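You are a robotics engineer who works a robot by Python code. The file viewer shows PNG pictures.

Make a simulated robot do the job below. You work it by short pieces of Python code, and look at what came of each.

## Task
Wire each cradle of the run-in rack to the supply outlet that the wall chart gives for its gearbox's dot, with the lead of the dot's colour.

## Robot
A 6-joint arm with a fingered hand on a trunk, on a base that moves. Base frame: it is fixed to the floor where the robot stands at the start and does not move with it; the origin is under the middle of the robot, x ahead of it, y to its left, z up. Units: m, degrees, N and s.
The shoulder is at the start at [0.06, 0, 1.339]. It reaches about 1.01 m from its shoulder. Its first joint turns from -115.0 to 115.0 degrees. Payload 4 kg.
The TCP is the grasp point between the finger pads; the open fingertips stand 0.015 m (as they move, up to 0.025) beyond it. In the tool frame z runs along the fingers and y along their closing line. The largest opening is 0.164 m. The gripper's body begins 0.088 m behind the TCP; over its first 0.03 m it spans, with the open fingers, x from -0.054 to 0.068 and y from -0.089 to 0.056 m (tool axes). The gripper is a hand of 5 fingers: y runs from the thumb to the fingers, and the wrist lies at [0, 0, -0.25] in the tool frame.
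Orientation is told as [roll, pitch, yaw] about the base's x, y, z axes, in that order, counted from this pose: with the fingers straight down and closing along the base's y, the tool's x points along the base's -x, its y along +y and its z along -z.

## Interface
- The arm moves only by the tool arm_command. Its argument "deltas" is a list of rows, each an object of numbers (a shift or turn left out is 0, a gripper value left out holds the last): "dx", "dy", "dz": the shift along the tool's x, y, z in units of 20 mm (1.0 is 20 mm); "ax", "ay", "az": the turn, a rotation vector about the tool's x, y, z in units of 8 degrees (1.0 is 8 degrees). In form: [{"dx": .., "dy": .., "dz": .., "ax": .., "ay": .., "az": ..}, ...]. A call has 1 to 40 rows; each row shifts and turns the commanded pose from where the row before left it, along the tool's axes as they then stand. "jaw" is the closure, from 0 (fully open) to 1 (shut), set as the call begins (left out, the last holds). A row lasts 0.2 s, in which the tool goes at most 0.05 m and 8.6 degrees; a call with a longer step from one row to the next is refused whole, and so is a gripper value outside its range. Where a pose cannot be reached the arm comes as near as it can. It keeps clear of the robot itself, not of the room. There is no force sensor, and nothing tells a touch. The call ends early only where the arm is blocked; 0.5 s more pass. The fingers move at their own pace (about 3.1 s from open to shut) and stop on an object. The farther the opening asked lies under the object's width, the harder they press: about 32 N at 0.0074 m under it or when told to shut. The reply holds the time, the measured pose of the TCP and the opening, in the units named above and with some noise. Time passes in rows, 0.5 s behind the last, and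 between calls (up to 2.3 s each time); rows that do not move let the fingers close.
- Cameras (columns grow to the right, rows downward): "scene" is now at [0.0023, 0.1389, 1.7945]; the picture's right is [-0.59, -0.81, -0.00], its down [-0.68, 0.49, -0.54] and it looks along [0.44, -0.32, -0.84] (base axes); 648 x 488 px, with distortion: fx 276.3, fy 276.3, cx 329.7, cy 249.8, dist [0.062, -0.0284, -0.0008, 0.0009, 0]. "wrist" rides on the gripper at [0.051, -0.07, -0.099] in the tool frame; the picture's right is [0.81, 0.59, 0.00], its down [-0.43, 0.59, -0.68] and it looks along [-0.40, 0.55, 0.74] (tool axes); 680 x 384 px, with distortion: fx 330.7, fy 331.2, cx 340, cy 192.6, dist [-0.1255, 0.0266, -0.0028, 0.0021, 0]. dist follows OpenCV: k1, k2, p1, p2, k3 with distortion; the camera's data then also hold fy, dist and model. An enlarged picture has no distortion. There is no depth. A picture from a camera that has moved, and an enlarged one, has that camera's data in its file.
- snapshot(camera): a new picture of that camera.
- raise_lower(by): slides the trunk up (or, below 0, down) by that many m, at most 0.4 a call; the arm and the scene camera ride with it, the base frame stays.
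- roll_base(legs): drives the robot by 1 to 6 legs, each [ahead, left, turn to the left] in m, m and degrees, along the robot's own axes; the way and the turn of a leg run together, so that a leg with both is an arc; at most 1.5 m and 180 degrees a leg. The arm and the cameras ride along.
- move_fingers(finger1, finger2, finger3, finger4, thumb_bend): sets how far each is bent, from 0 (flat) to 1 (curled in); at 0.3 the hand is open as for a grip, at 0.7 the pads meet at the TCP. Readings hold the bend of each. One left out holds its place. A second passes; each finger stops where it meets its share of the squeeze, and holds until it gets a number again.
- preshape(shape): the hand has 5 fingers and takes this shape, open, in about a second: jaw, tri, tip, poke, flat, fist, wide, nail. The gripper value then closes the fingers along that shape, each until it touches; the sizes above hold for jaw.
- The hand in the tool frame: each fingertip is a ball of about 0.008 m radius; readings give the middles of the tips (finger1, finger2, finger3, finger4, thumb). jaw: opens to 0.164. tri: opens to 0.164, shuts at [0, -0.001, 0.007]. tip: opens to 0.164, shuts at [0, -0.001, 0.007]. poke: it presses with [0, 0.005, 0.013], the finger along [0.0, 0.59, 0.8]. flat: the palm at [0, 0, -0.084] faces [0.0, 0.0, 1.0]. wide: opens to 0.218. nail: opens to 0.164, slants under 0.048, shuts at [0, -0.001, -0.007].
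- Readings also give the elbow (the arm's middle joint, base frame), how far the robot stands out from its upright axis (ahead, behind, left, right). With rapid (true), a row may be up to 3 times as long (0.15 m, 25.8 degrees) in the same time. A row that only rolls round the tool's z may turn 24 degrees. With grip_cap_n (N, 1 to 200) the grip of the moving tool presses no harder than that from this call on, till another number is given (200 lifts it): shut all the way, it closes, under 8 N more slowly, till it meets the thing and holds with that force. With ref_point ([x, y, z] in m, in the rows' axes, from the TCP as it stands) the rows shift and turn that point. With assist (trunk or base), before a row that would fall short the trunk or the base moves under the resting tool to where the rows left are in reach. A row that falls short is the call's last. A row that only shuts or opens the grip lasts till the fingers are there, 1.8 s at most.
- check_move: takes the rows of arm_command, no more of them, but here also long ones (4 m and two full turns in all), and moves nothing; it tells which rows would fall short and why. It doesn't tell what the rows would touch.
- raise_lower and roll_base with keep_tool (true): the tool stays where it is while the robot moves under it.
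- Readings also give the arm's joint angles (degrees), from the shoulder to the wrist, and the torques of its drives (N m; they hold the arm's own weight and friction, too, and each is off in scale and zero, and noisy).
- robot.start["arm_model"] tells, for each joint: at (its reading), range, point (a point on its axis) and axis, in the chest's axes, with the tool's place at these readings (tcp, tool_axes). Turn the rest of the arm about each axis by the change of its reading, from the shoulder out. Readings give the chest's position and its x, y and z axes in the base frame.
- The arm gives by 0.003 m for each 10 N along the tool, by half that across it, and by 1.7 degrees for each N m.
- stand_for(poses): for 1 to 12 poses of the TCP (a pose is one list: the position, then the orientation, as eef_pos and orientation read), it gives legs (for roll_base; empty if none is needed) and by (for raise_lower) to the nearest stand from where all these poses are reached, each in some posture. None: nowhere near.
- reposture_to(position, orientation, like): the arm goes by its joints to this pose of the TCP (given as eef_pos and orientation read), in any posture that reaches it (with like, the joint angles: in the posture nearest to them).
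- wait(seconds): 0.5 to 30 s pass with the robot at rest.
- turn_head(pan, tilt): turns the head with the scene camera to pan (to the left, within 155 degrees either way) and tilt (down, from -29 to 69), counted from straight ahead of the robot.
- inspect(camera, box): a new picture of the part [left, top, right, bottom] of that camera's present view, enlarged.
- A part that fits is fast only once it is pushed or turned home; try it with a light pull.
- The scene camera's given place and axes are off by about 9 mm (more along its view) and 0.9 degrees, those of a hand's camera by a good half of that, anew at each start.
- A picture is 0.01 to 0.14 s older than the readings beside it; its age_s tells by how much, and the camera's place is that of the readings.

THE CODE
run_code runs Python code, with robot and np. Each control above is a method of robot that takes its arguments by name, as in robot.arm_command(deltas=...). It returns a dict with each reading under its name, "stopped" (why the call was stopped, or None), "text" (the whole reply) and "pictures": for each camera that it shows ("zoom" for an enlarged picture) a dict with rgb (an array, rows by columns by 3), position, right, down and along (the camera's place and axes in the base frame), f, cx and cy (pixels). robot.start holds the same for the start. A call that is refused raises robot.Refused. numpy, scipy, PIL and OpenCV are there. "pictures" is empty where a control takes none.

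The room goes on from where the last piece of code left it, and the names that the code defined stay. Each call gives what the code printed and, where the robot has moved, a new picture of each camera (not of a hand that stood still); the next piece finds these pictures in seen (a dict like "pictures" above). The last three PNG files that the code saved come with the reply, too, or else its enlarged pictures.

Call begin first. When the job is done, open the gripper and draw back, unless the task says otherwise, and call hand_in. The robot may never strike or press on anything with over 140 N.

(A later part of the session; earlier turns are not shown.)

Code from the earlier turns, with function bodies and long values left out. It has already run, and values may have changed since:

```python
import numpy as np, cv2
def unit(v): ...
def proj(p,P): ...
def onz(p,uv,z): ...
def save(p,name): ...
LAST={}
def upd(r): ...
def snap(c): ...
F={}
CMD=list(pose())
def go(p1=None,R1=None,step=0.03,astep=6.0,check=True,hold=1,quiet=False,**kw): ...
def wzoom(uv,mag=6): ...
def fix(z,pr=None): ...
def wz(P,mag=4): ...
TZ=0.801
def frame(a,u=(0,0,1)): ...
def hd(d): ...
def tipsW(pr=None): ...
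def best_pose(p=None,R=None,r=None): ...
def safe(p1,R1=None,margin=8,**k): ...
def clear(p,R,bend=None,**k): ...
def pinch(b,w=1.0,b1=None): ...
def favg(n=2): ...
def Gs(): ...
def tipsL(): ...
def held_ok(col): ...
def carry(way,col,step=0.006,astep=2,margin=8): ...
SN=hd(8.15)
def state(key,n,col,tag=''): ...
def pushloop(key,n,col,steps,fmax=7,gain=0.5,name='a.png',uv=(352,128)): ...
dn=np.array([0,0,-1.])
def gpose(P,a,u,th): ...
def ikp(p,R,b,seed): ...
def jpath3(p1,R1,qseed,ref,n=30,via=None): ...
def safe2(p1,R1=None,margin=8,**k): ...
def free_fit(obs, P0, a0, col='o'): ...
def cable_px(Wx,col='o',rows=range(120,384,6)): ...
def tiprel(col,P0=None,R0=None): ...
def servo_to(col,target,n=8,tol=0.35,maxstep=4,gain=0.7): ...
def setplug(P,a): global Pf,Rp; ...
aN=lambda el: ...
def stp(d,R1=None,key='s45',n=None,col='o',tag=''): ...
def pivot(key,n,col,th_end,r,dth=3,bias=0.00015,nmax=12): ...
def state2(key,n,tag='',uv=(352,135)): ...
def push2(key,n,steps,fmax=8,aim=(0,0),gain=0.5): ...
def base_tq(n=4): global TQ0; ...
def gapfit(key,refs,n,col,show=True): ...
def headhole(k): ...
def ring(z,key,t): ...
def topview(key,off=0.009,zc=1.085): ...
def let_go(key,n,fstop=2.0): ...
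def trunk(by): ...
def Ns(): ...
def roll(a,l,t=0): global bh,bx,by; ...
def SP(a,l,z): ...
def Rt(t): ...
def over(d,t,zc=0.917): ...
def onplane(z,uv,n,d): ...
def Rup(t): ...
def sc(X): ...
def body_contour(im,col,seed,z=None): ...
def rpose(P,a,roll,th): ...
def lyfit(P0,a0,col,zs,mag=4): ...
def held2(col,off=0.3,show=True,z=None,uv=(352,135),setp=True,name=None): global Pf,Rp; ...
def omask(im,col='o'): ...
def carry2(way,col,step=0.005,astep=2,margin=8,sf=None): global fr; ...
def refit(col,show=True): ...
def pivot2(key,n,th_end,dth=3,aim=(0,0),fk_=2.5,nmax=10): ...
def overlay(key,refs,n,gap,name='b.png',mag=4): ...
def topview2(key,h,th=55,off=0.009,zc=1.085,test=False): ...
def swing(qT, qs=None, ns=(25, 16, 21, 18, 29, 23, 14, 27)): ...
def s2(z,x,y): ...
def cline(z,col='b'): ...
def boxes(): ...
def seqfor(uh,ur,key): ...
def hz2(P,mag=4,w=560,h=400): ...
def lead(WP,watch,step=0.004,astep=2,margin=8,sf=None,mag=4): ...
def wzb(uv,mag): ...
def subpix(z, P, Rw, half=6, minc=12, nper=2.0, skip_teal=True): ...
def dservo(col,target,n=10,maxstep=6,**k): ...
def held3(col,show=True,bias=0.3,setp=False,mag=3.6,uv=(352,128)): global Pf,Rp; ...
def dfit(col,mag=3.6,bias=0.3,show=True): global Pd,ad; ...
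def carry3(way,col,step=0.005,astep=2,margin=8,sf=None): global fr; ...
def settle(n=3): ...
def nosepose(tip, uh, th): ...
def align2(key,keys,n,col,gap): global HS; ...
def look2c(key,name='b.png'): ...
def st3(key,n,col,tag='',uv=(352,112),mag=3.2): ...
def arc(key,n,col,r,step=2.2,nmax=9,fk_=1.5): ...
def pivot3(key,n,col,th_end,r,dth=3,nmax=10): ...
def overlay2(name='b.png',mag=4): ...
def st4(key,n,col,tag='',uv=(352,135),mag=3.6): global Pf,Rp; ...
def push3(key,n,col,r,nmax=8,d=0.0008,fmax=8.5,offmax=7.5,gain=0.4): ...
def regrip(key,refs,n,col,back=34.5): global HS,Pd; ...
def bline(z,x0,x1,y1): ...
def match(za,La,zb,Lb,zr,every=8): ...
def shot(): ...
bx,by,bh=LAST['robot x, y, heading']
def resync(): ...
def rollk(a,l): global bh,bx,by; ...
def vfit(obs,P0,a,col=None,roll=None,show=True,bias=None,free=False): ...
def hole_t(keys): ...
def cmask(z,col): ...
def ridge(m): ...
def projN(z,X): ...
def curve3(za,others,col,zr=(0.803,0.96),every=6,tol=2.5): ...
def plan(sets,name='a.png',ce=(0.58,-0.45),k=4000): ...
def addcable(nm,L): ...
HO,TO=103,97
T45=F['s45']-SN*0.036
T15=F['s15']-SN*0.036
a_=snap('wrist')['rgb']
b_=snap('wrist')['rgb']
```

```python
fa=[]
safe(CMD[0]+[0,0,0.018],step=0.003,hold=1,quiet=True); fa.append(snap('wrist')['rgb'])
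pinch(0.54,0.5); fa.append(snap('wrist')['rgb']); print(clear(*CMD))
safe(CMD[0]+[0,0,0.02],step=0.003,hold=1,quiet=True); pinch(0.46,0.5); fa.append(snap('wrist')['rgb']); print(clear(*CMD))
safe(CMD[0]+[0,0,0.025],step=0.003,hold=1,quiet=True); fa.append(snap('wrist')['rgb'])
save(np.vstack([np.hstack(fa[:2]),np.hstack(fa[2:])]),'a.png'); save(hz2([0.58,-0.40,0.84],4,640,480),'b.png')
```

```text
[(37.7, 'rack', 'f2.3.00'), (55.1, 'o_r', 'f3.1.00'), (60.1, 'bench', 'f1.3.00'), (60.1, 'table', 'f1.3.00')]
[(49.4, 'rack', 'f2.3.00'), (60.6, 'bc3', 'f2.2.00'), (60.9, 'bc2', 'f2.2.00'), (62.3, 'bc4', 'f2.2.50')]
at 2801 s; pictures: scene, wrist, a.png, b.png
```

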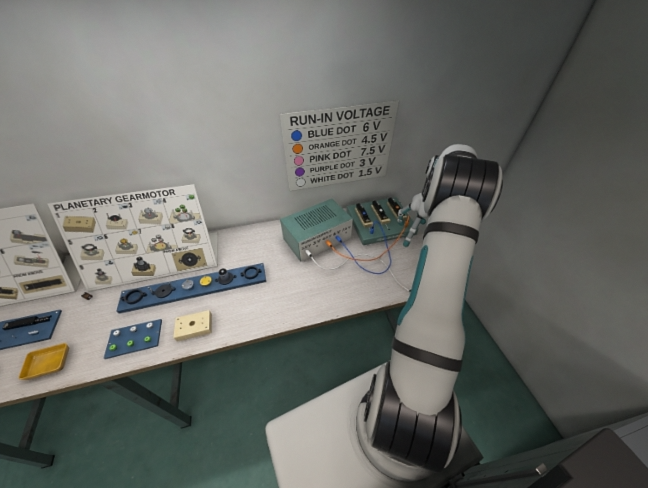

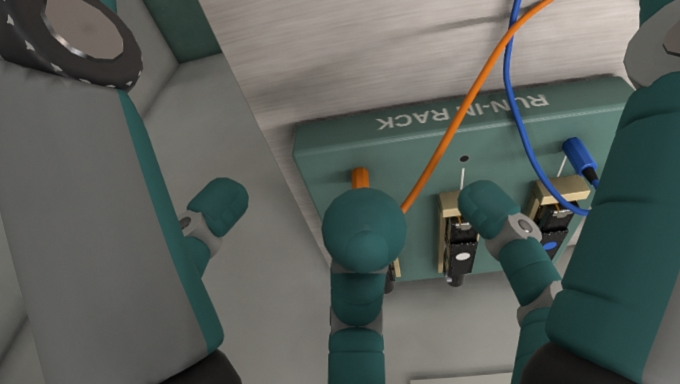

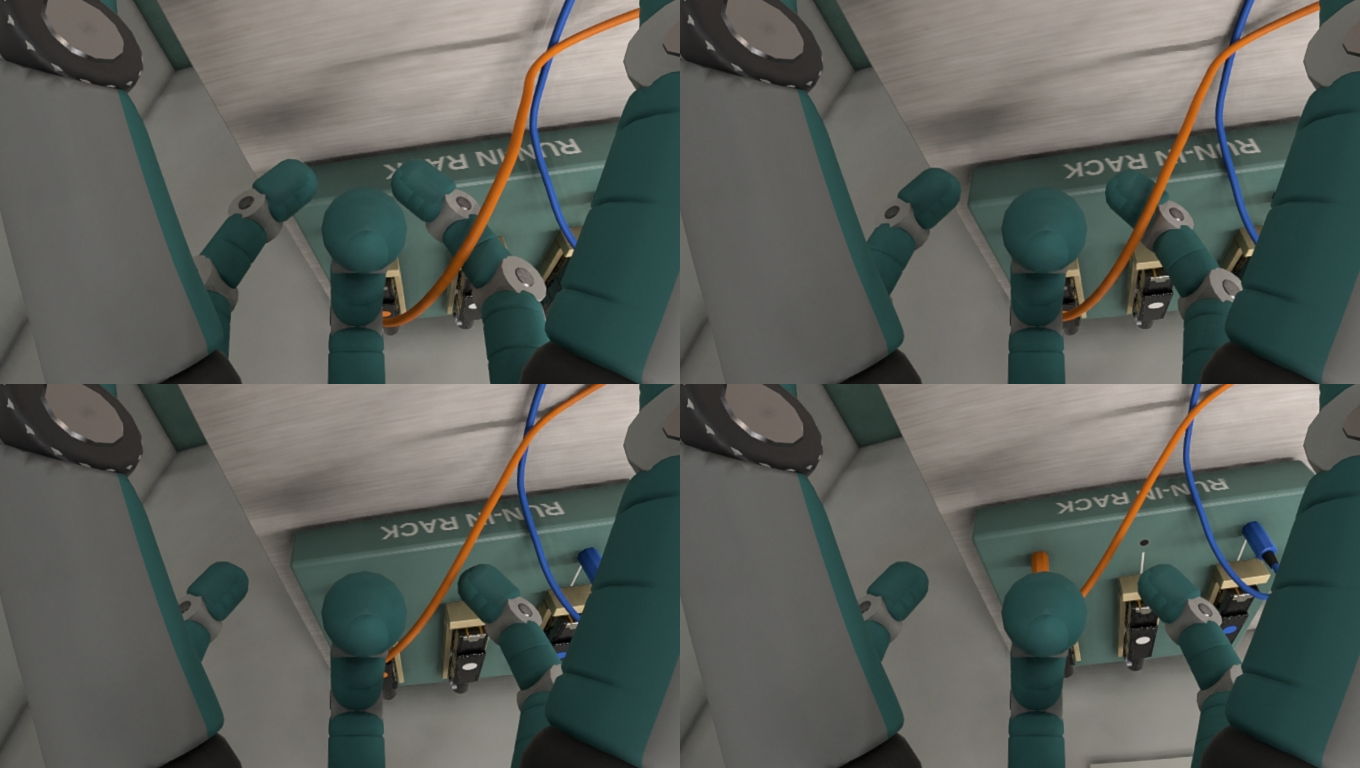

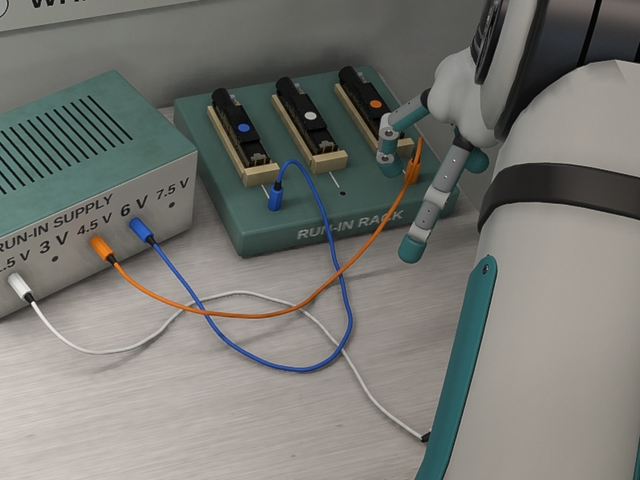

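```python
safe(CMD[0]+[0,0,0.05],step=0.006,hold=1,quiet=True); pinch(0.6,0)
safe(*gpose([0.56,-0.53,0.985],hd(160),[0,0,1],100),step=0.008,astep=3,hold=2,quiet=True); settle(1); V1=fix(wzoom((400,100),1.4),best_pose())
safe(*gpose([0.57,-0.45,0.985],hd(135),[0,0,1],100),step=0.008,astep=3,hold=2,quiet=True); settle(1); V2=fix(wzoom((340,100),1.4),best_pose())
Co=curve3(V1,[V2],'o',zr=(0.803,0.95),tol=0.8,every=4); Cb=curve3(V1,[V2],'b',zr=(0.803,0.93),tol=0.8,every=4)
plan([(Co,(255,120,0)),(Cb,(0,0,255))]); save(np.vstack([V1['rgb'],V2['rgb']]),'b.png')
print(((Co[np.argsort(Co[:,1])]-F['rM'])*1000).round(0)[::4].tolist())
```

```text
[[-13.0, -73.0, 49.0], [-13.0, -73.0, 50.0], [-24.0, -66.0, 42.0], [-27.0, -56.0, 64.0], [-36.0, -49.0, 66.0], [-55.0, -28.0, 60.0], [-59.0, -22.0, 56.0], [-63.0, -16.0, 51.0], [-66.0, -12.0, 47.0], [-67.0, -8.0, 43.0], [-69.0, -3.0, 37.0], [-72.0, 5.0, 27.0]]
at 2810 s; pictures: scene, wrist, a.png, b.png
```

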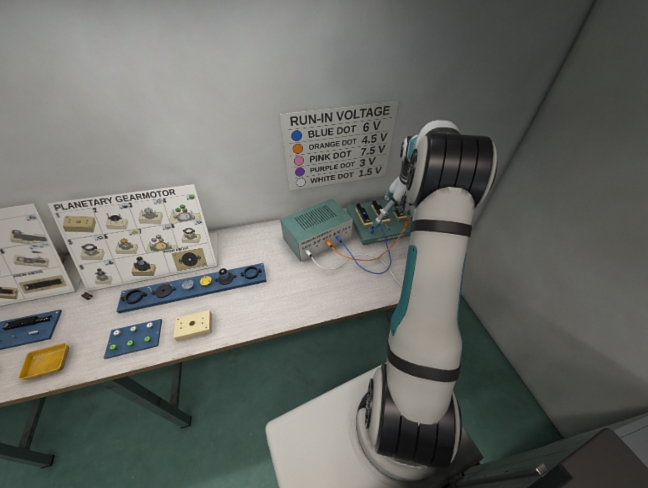

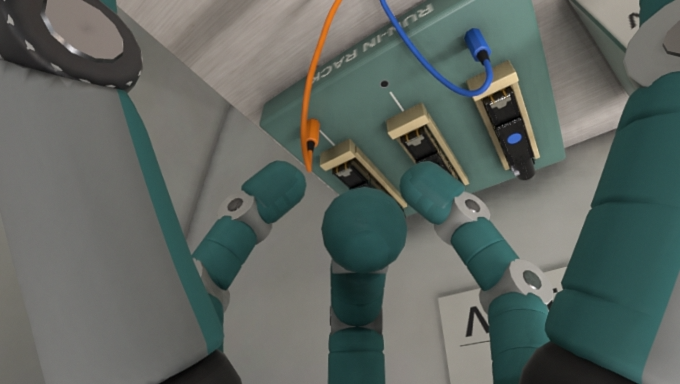

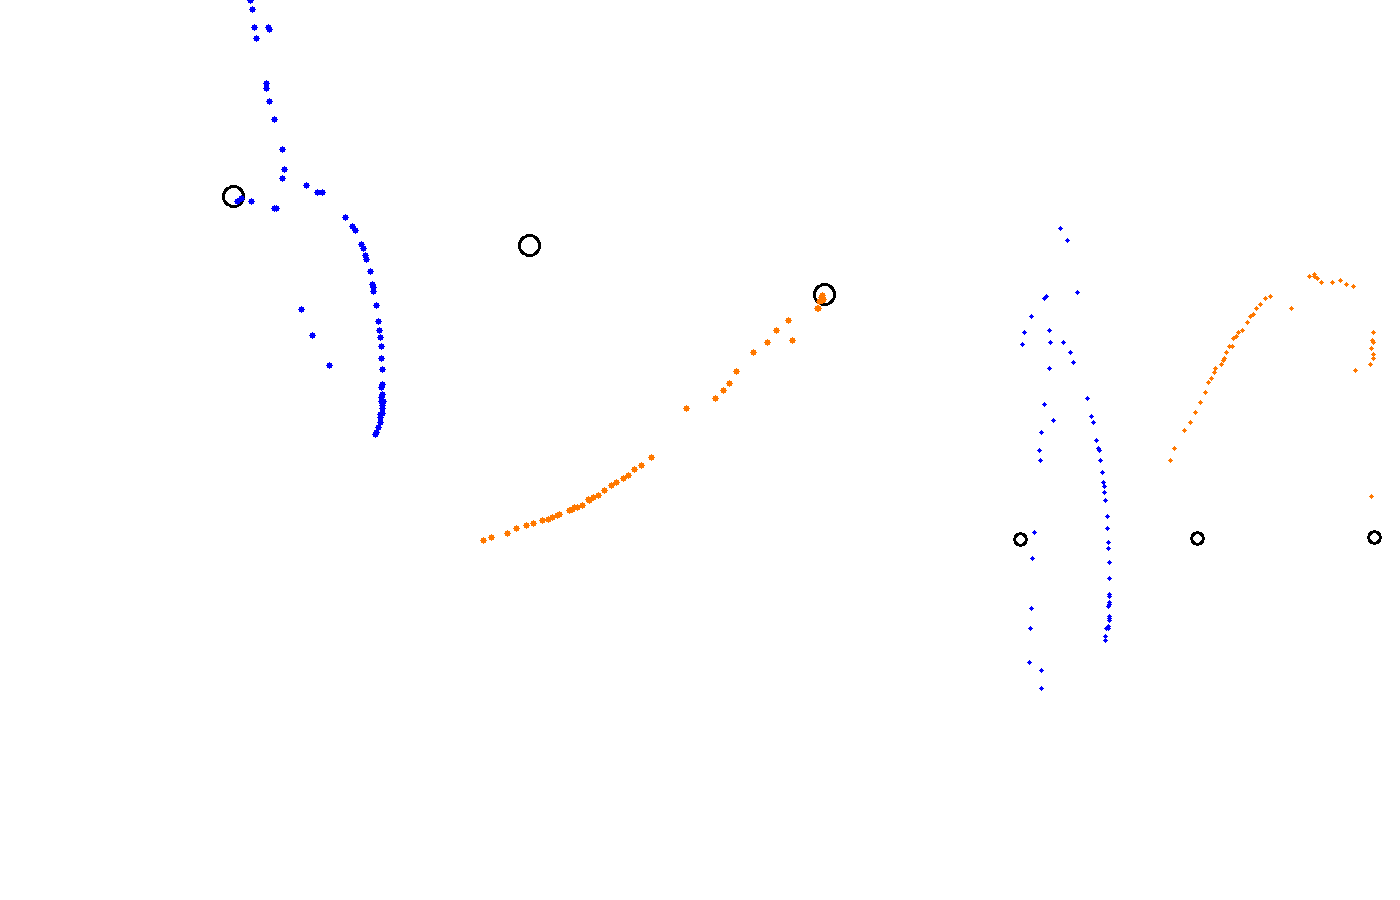

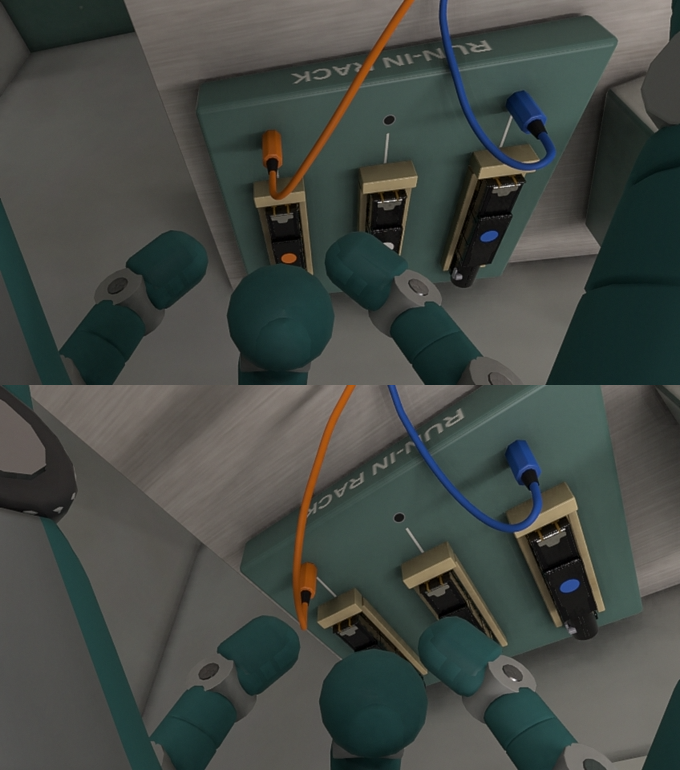

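```python
OL=F['rM']+np.array([[-12,-74,36],[-14,-72,54],[-24,-60,64],[-36,-49,66],[-55,-28,60],[-66,-12,47],[-72,5,27],[-76,25,0],[-82,45,-18]])/1000
print(((Cb[np.argsort(Cb[:,0])]-F['rM'])*1000).round(0)[::3].tolist())
BL=F['rM']+np.array([[12,74,36],[12,72,50],[12,62,58],[11,52,54],[4,44,38],[-6,40,22],[-22,37,3],[-38,37,-15],[-47,38,-25]])/1000
addcable('bc',BL); addcable('oc',OL)
def hpose(H,ur,th,tiph):
    R=gpose([0,0,0],dn,hd(ur),th)[1]; return H+[0,0,tiph]-R@np.array([-0.0025,0.003,0.0077]),R
for f1 in (0.56,0.62):
  bend=[f1,0.69,1.0,0.69,0.02]
  for ur in (135,147,160,172,185):
    out=[]
    for th,tiph in ((36,0.055),(36,0.041),(27,0.040),(27,0.029)):
        p,R=hpose(F['rM'],ur,th,tiph); cl=clear(p,R,bend,n=30); 
        out.append([next((x[0],x[2]) for x in cl if x[1].startswith(k)) if any(x[1].startswith(k) for x in cl) else None for k in ('bc','oc')])
    print(f1,ur,ikp(*hpose(F['rM'],ur,36,0.041),(bx,by,bh,-0.15),[40,36,0,76,3,35,-41]),out[1],out[3],clear(p,R,bend,n=2))
```

```text
[[-47.0, 39.0, -25.0], [-44.0, 37.0, -22.0], [-42.0, 37.0, -20.0], [-39.0, 37.0, -19.0], [-37.0, 37.0, -16.0], [-31.0, 37.0, -10.0], [-25.0, 37.0, -2.0], [-21.0, 37.0, 3.0], [-15.0, 38.0, 10.0], [-10.0, 39.0, 14.0], [-2.0, 41.0, 22.0], [4.0, 43.0, 29.0], [9.0, 64.0, 60.0], [11.0, 73.0, 49.0], [13.0, 52.0, 44.0], [19.0, 61.0, 49.0], [36.0, 65.0, 27.0], [52.0, 68.0, 2.0], [55.0, 69.0, -5.0], [63.0, 70.0, -31.0]]
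0.56 135 ([32, 31, 0, 92, -20, 23, -7], 0.0) [(-8.7, 'f1.2.75'), (17.7, 'f4.1.25')] [(-8.0, 'f1.2.75'), (12.3, 'f4.1.00')] [(-8.0, 'bc5', 'f1.2.75'), (-5.3, 'bc4', 'f1.2.75')]
0.56 147 ([35, 31, 0, 93, 4, 21, -41], 0.0) [(-2.2, 'f1.2.75'), (14.7, 'f4.1.25')] [(-5.4, 'f1.3.00'), (9.9, 'f4.1.00')] [(-5.4, 'bc5', 'f1.3.00'), (0.9, 'bc4', 'f1.2.75')]
0.56 160 ([39, 32, 0, 91, 27, 25, -76], 0.0) [(3.4, 'f1.3.00'), (12.8, 'f4.1.25')] [(0.1, 'f1.3.00'), (9.0, 'f4.1.00')] [(0.1, 'bc5', 'f1.3.00'), (3.5, 'bc6', 'f1.3.00')]
0.56 172 ([41, 34, 0, 88, 37, 33, -96], 0.0) [(9.3, 'f1.3.00'), (12.6, 'f4.1.25')] [(6.4, 'f1.3.00'), (10.3, 'f4.1.00')] [(6.4, 'bc5', 'f1.3.00'), (6.9, 'rack', 'f1.3.00')]
0.56 185 ([44, 37, 0, 82, 41, 43, -111], 0.0) [(16.0, 'f1.3.00'), (14.8, 'f4.1.25')] [(13.6, 'f1.3.00'), (13.8, 'f4.1.00')] [(7.9, 'rack', 'f1.3.00'), (13.6, 'bc5', 'f1.3.00')]
0.62 135 ([32, 31, 0, 92, -20, 23, -7], 0.0) [(-1.5, 'f1.2.25'), (17.7, 'f4.1.25')] [(-4.8, 'f1.2.50'), (12.3, 'f4.1.00')] [(-4.8, 'bc4', 'f1.2.50'), (-4.8, 'bc5', 'f1.2.50')]
0.62 147 ([35, 31, 0, 93, 4, 21, -41], 0.0) [(4.4, 'f1.2.50'), (14.7, 'f4.1.25')] [(0.5, 'f1.2.50'), (9.9, 'f4.1.00')] [(0.5, 'bc5', 'f1.2.50'), (1.7, 'bc4', 'f1.2.50')]
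0.62 160 ([39, 32, 0, 91, 27, 25, -76], 0.0) [(10.5, 'f1.2.75'), (12.8, 'f4.1.25')] [(6.9, 'f1.2.75'), (9.0, 'f4.1.00')] [(6.9, 'bc5', 'f1.2.75'), (9.0, 'oc3', 'f4.1.00')]
0.62 172 ([41, 34, 0, 88, 37, 33, -96], 0.0) [(15.6, 'f1.2.75'), (12.6, 'f4.1.25')] [(11.7, 'f2.2.00'), (10.3, 'f4.1.00')] [(10.3, 'oc2', 'f4.1.00'), (10.5, 'oc3', 'f4.1.00')]
0.62 185 ([44, 37, 0, 82, 41, 43, -111], 0.0) [(20.4, 'f1.3.00'), (14.8, 'f4.1.25')] [(14.5, 'f2.2.00'), (13.8, 'f4.1.00')] [(11.1, 'rack', 'f1.3.00'), (13.8, 'oc2', 'f4.1.00')]
at 2810 s; pictures: none, as the robot has not moved
```

```python
print(robot.start['arm_model'][-1] if isinstance(robot.start['arm_model'],list) else {k:v for k,v in robot.start['arm_model'].items()})
safe(*gpose([0.47,-0.45,0.97],hd(170),[0,0,1],97),step=0.015,astep=4,hold=1,quiet=True)
safe(*gpose([0.42,-0.43,0.90],hd(205),[0,0,1],95),step=0.012,astep=4,hold=2,quiet=True); settle(1)
W1=wz(np.array([0.38,-0.44,0.807]),2.5); save(cv2.resize(np.clip(W1['rgb']*1.2,0,255).astype(np.uint8),None,fx=2,fy=2,interpolation=cv2.INTER_CUBIC),'a.png'); print(LAST['joint angles'])
```

```text
{'at': [76.44, 26.16, 0.0, 119.92, -0.01, 33.91, -166.44], 'range': [[-112.0, 112.0], [-18.0, 155.0], [0.0, 0.0], [2.0, 147.0], [-164.0, 164.0], [-81.0, 81.0], [-172.0, 172.0]], 'point': [[0.0599, 0.0011, -0.0997], [0.0599, 0.0011, 0.0003], [0.0708, -0.0441, 0.0954], [0.1045, -0.1838, 0.3], [0.129, -0.2855, 0.2144], [0.165, -0.4348, -0.0135], [0.165, -0.4348, -0.0835]], 'axis': [[0.0001, -0.0008, -1.0], [0.9721, 0.2344, -0.0001], [0.0, 0.0, 0.0], [0.9721, 0.2344, -0.0001], [0.1309, -0.5432, -0.8294], [0.9721, 0.2345, -0.0002], [0.0, -0.0009, -1.0]], 'slides': [False, False, False, False, False, False, False], 'tcp': [0.165, -0.435, -0.2636], 'tool_axes': [[-1.0, -0.0001, 0.0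], [-0.0001, 1.0, -0.0009], [0.0, -0.0009, -1.0]]}
[46.5, 32.3, 0.0, 104.0, 7.1, 42.2, -112.7]
at 2815 s; pictures: scene, wrist, a.png
```

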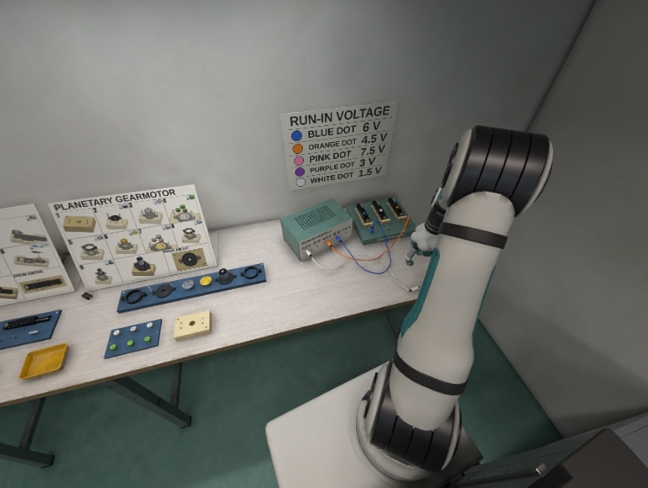

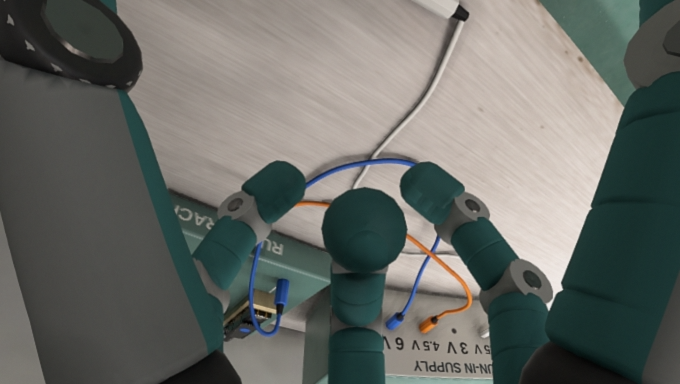

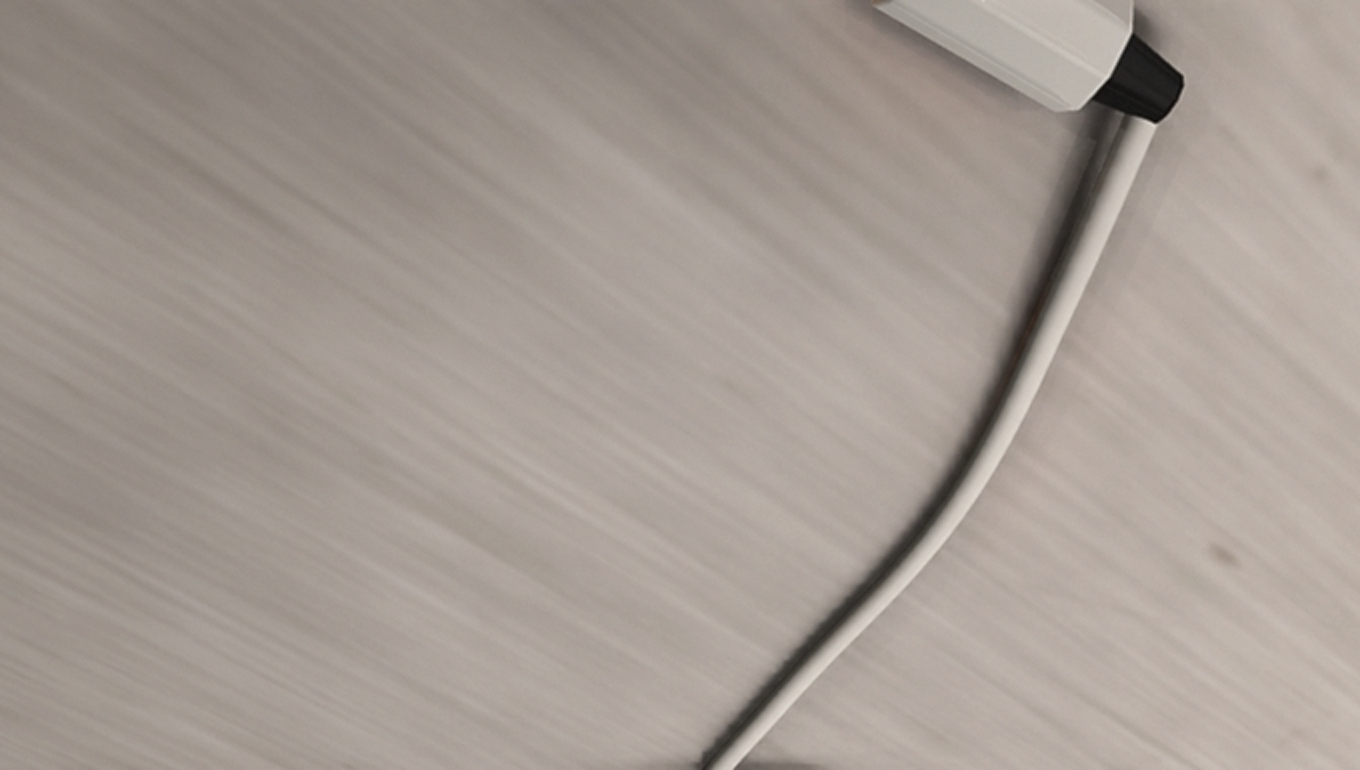

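```python
Tw=onz(W1,s2(W1,1170,100),0.807); Rw_=onz(W1,s2(W1,1108,60),0.807); print(Tw,Rw_,np.degrees(np.arctan2(*(Rw_-Tw)[[1,0]])))
safe(*gpose([Tw[0]-0.01,Tw[1]-0.02,0.86],hd(235),[0,0,1],93),step=0.01,astep=4,hold=2,quiet=True); settle(1)
W1=wz(Tw+[0,-0.02,0],3); save(cv2.resize(np.clip(W1['rgb']*1.2,0,255).astype(np.uint8),None,fx=2,fy=2,interpolation=cv2.INTER_CUBIC),'a.png'); print(LAST['joint angles'])
```

```text
[ 0.3645 -0.3838  0.807 ] [ 0.3643 -0.393   0.807 ] -91.50962078750527
[49.0, 30.8, 0.0, 114.6, 4.4, 35.2, -143.4]
at 2817 s; pictures: scene, wrist, a.png
```

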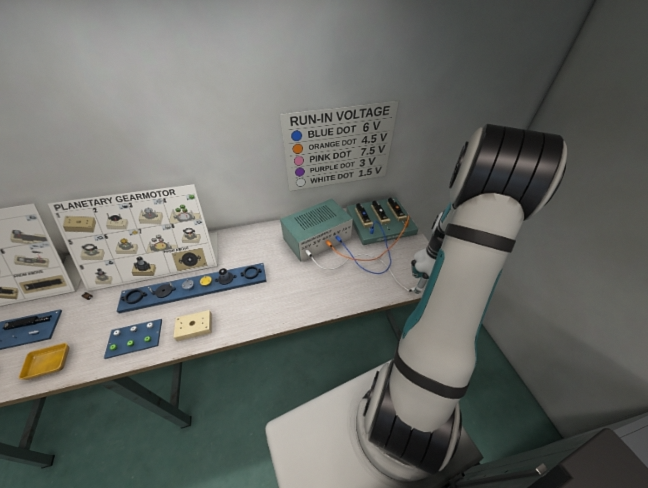

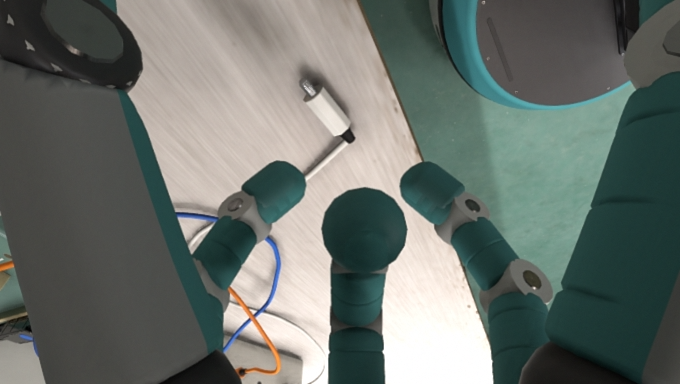

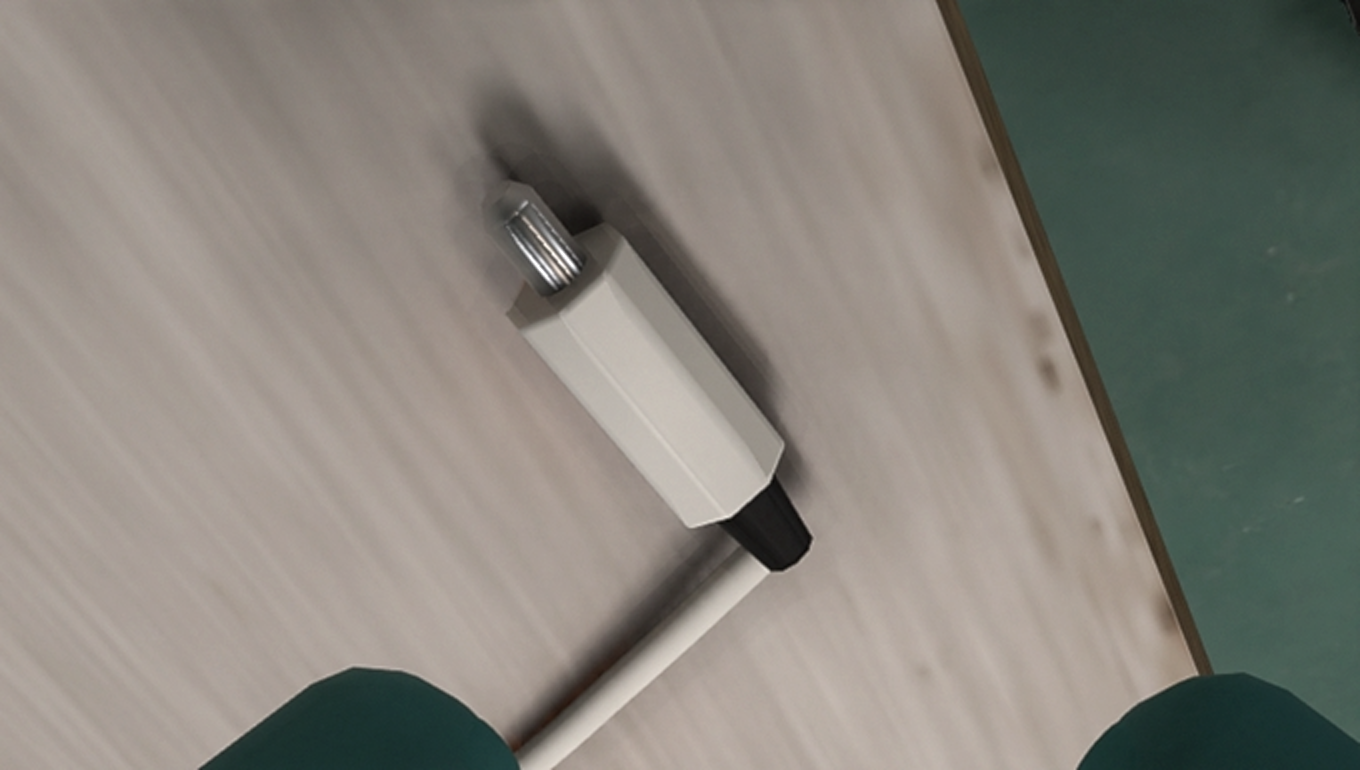

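```python
Pw=onz(W1,s2(W1,560,282),0.807); Rw_=onz(W1,s2(W1,742,490),0.807); aw=unit(Rw_*0+Pw-Rw_); print(Pw,Rw_,np.linalg.norm(Pw-Rw_),np.degrees(np.arctan2(aw[1],aw[0])))
P_,R_,C_=vfit([W1],Pw,aw,None,bias=0.3,free=True)
PG=Pw-aw*0.014; PG[2]=TZ+0.0093; HW=257
pinch(0.655,0)
p,R=gpose(PG,hd(HW),[0,0,1],93); print(ikp(p,R,(bx,by,bh,0),LAST['joint angles']),clear(p,R))
safe(*gpose(PG+[0,0,0.022],hd(HW),[0,0,1],93),step=0.006,astep=3,hold=2,quiet=True); settle(1); print(LAST['joint angles'])
W2=wz(PG,3); im=cv2.resize(np.clip(W2['rgb']*1.2,0,255).astype(np.uint8),None,fx=2,fy=2,interpolation=cv2.INTER_CUBIC)
for X in (Pw,Rw_): u=proj(W2,X)*2; cv2.circle(im,(int(u[0]),int(u[1])),5,(255,0,255),2)
save(im,'a.png')
```

```text
[ 0.3669 -0.4196  0.807 ] [ 0.3661 -0.3921  0.807 ] 0.027476657651858895 -88.41285376583795
vfit [ 0.3655 -0.4205  0.8087] [-0.02  -0.999  0.034] roll 1.4 bias 0.3 rms 0.19 [149]
([48, 39, 0, 110, 5, 32, -165], 0.0) [(1.2, 'bench', 'f2.3.00'), (1.2, 'table', 'f2.3.00'), (127.5, 'oc7', 'f4.1.00'), (133.7, 'oc6', 'f4.1.00')]
[47.8, 36.2, 0.0, 110.7, 3.6, 34.8, -163.6]
at 2821 s; pictures: scene, wrist, a.png
```

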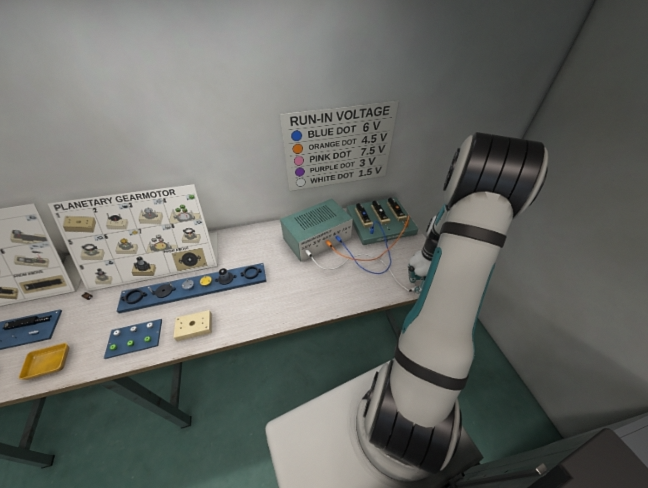

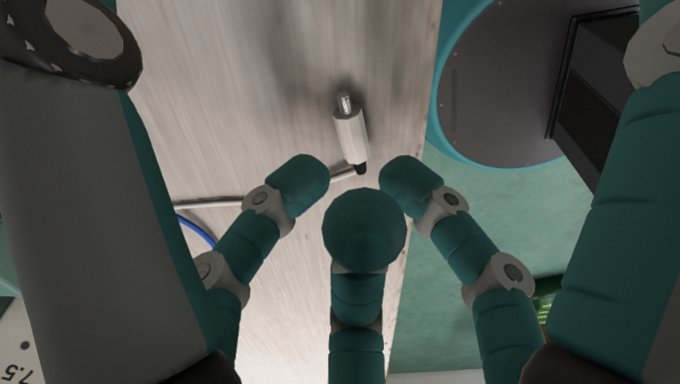

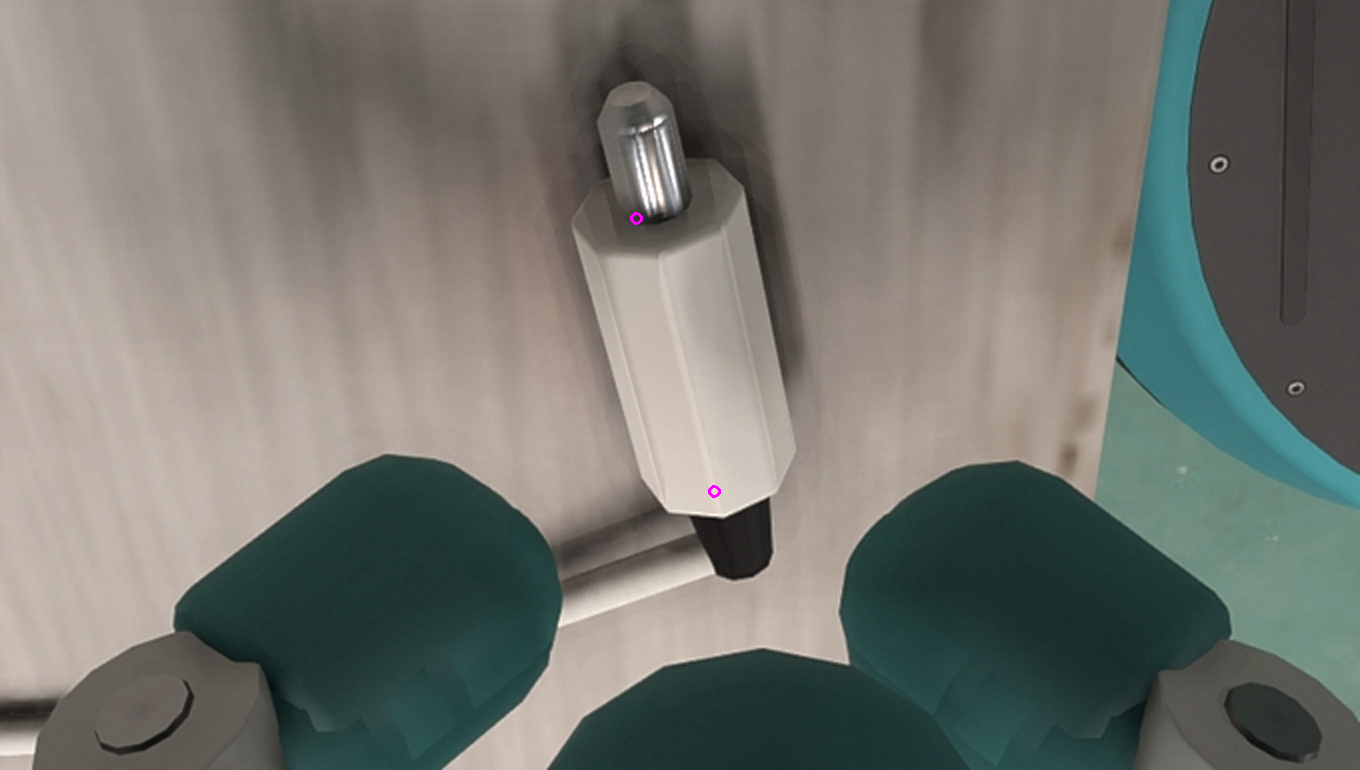

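```python
Pw,R_,C_=vfit([W2],P_,R_[:,0],None,bias=0.3,free=True); aw=R_[:,0]; print(tipsL().round(1))
PG=Pw-aw*0.0145; zc=PG[2]; print(PG)
HW=261
base_tq(2)
for dz in (0.012,0.006,0.003):
    go(*gpose([PG[0],PG[1],zc+dz],hd(HW),[0,0,1],93),step=0.003,astep=2,hold=2,quiet=True); settle(1); print(dz,(tipsW()[[0,1,3],2]-TZ).round(4),favg(2).round(1))
z=wz(PG,3.4); P_,R_,C_=vfit([z],Pw,aw,None,bias=0.3,free=True); T=tipsW(z['tool'])[[1,3]]; print(((T-P_)@frame(R_[:,0],[0,0,1])*1000).round(1))
save(cv2.resize(np.clip(z['rgb']*1.2,0,255).astype(np.uint8),None,fx=2,fy=2,interpolation=cv2.INTER_CUBIC),'a.png')
```

```text
vfit [ 0.3649 -0.422   0.8099] [-0.009 -0.998  0.065] roll 0.9 bias 0.3 rms 0.2 [155]
[[ -0.9 -17.5  -3.2]
 [ -1.5  16.8  -1.7]]
[ 0.3651 -0.4075  0.8089]
0.012 [0.0288 0.0196 0.0206] [0.4 0.4 1.1]
0.006 [0.0228 0.0136 0.0146] [0.  0.5 1.2]
0.003 [0.021  0.0118 0.0128] [-0.5  0.1  0.6]
vfit [ 0.3645 -0.4239  0.8116] [ 0.    -1.    -0.015] roll 40.3 bias 0.3 rms 0.21 [168]
[[-21.1 -17.6   1.4]
 [-14.8  16.1   2.5]]
at 2829 s; pictures: scene, wrist, a.png
```

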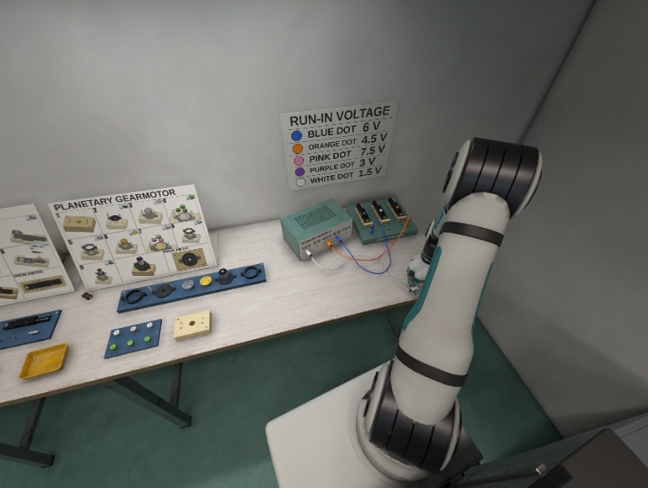

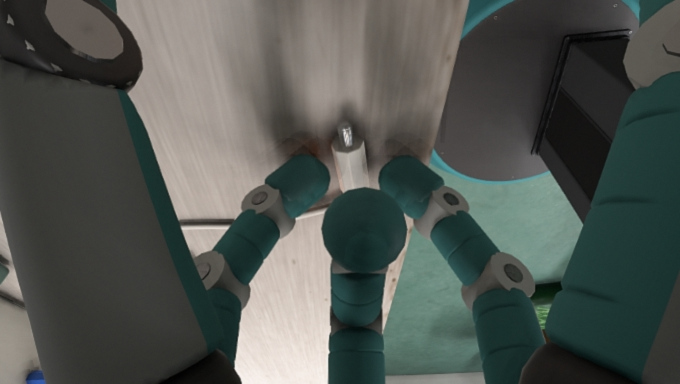

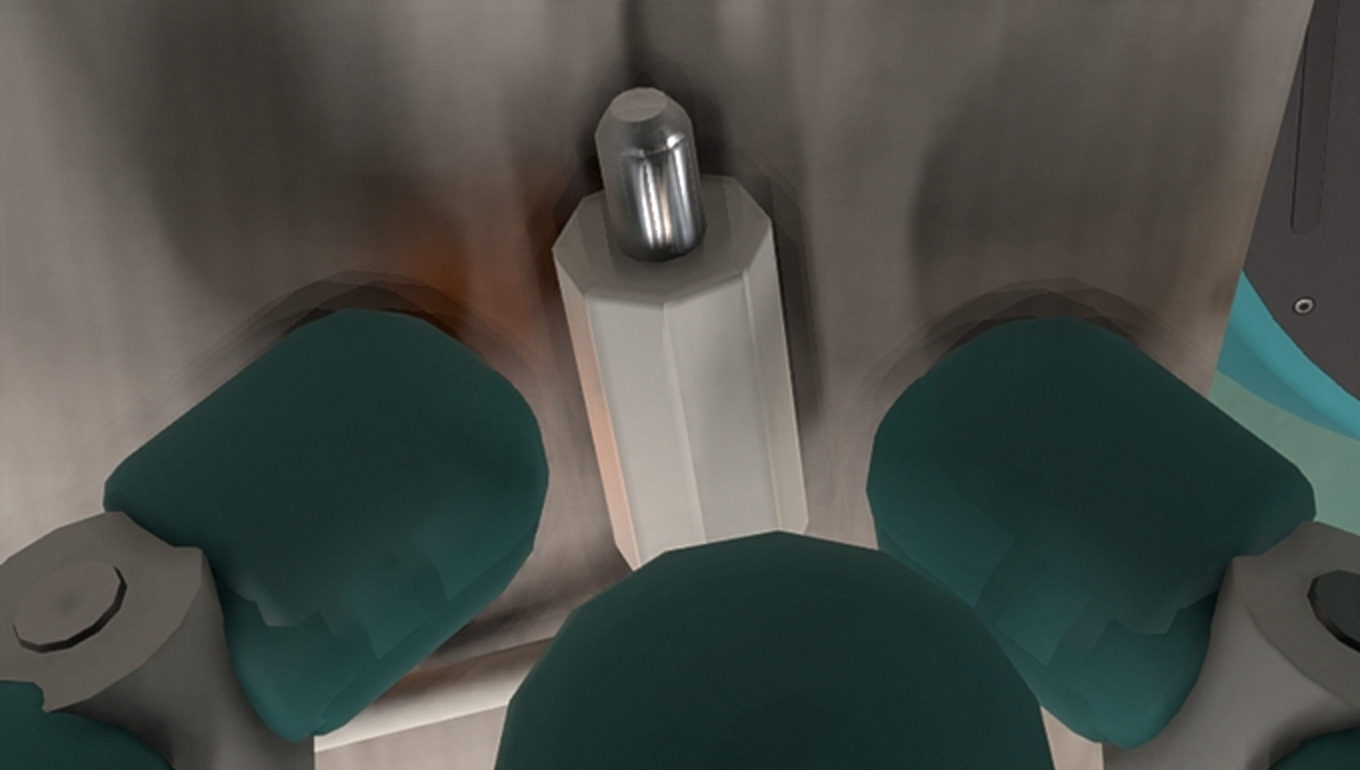

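```python
go(CMD[0]+[0,-0.001,-0.0027],step=0.0015,hold=2,quiet=True); settle(1); print((tipsW()[[0,1,3],2]-TZ).round(4),favg(2).round(1))
z0=wz(PG,3.4)
pinch(0.672,0); pinch(0.688,0.5); print(tipsL().round(1),LAST['bend'],favg(2).round(1)); a_=wzoom((352,150),3)['rgb']
go(CMD[0]+[0,0,0.012],step=0.002,hold=2,quiet=True); b_=wzoom((352,150),3)['rgb']; print(tipsL().round(1))
save(np.clip(np.hstack([a_,b_])*1.2,0,255).astype(np.uint8),'a.png')
```

```text
[0.0173 0.0081 0.0091] [0.  0.5 1.2]
[[ -0.5 -11.3  -0.5]
 [ -1.2  11.6  -1.4]] [0.12, 0.68, 1.0, 0.67, 0.2] [0.2 0.3 0.8]
[[ -0.5 -11.3  -0.5]
 [ -0.9  12.8  -1.8]]
at 2835 s; pictures: scene, wrist, a.png
```

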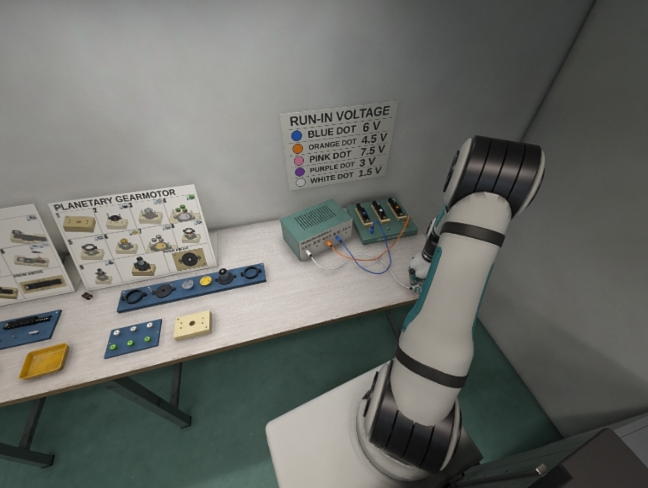

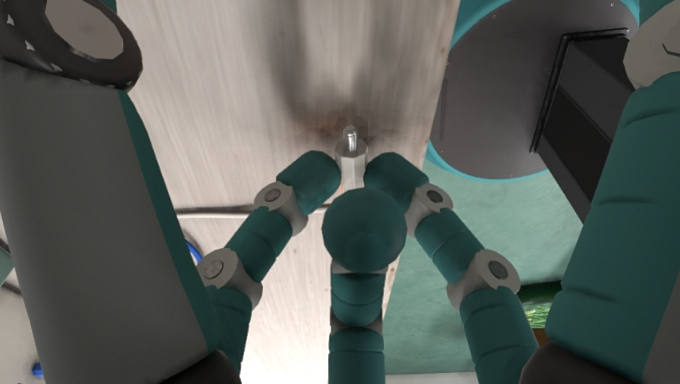

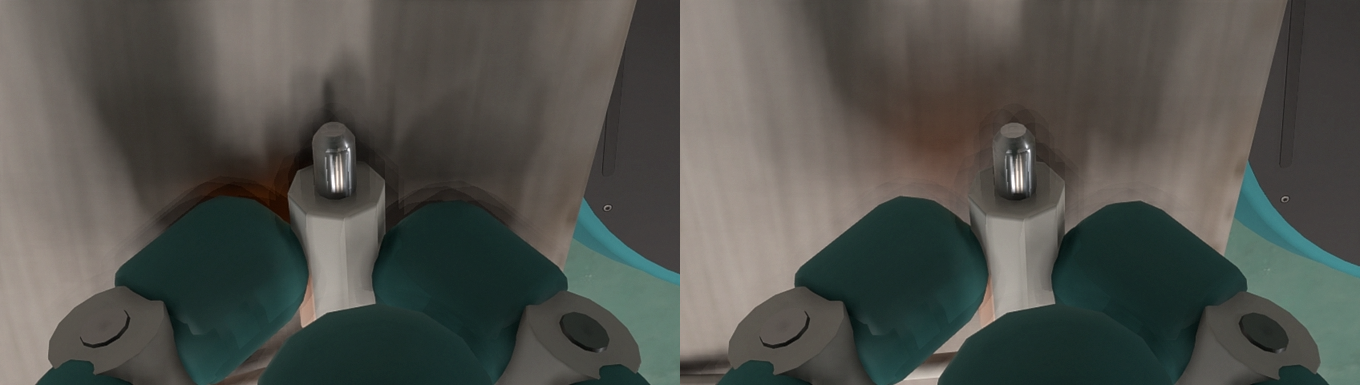

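```python
lead([([0.362,-0.40,0.835],240,93),([0.35,-0.385,0.835],215,93)],np.array([0.48,-0.30,0.82]),mag=3)
rollk(0.0,0.30); print(tipsL().round(1))
```

```text
[ 0.362 -0.4    0.835] [[-0.5, -11.3, -0.5], [-0.9, 12.8, -1.8]] [48.0, 34.7, 0.0, 113.0, 4.7, 33.4, -148.2]
[ 0.35  -0.385  0.835] [[-0.5, -11.3, -0.5], [-0.9, 12.8, -1.8]] [48.1, 32.0, 0.0, 118.2, 5.9, 29.5, -124.3]
None
-0.027 0.2452 -0.2 [ 0.3487 -0.3866  0.834 ] [64.4, 64.9, 0.0, 54.9, 2.9, 60.4, -137.0]
[[ -1.6 -11.5  -0.4]
 [ -0.9  12.8  -1.8]]
at 2850 s; pictures: scene, wrist, a.png
```

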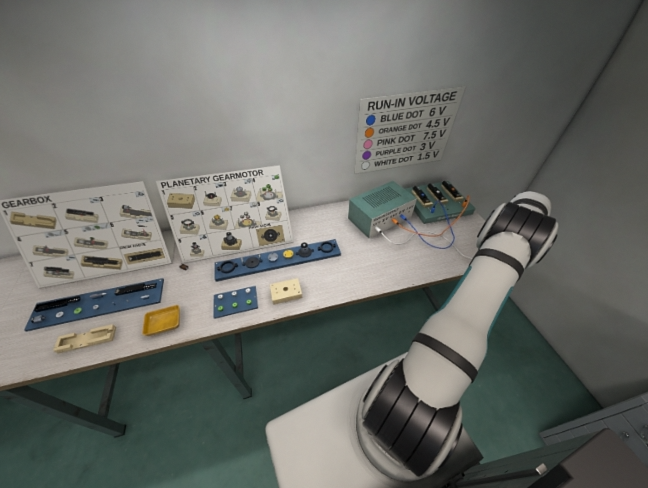

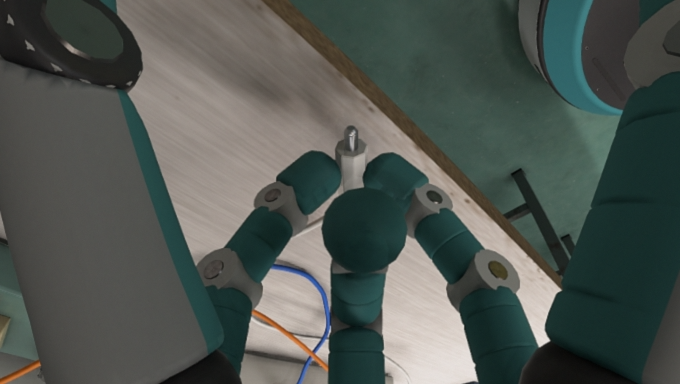

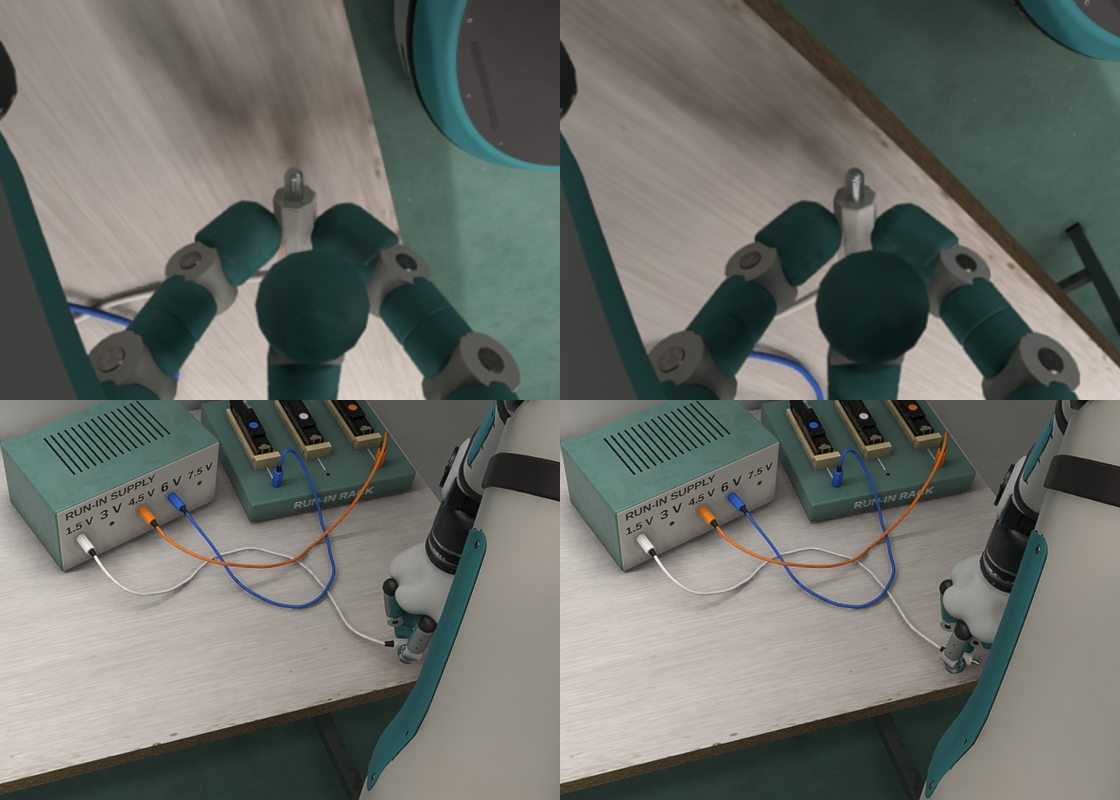

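```python
lead([([0.305,-0.35,0.83],195,93),([0.265,-0.29,0.825],175,93),([0.235,-0.23,0.82],160,93)],np.array([0.46,-0.28,0.82]),mag=3,sf=safe2,step=0.006)
```

```text
[ 0.305 -0.35   0.83 ] [[-1.0, -11.3, -0.4], [-0.9, 12.8, -1.8]] [66.5, 55.5, 0.0, 73.6, 3.6, 50.6, -119.9]
[ 0.265 -0.29   0.825] [[-1.0, -11.3, -0.4], [-0.9, 12.8, -1.8]] [67.6, 45.7, 0.0, 93.3, 3.9, 39.5, -101.7]
[ 0.235 -0.23   0.82 ] [[-1.0, -11.3, -0.4], [-0.9, 12.8, -1.8]] [68.1, 38.8, 0.0, 108.1, 4.6, 31.1, -88.4]
at 2860 s; pictures: scene, wrist, a.png
```

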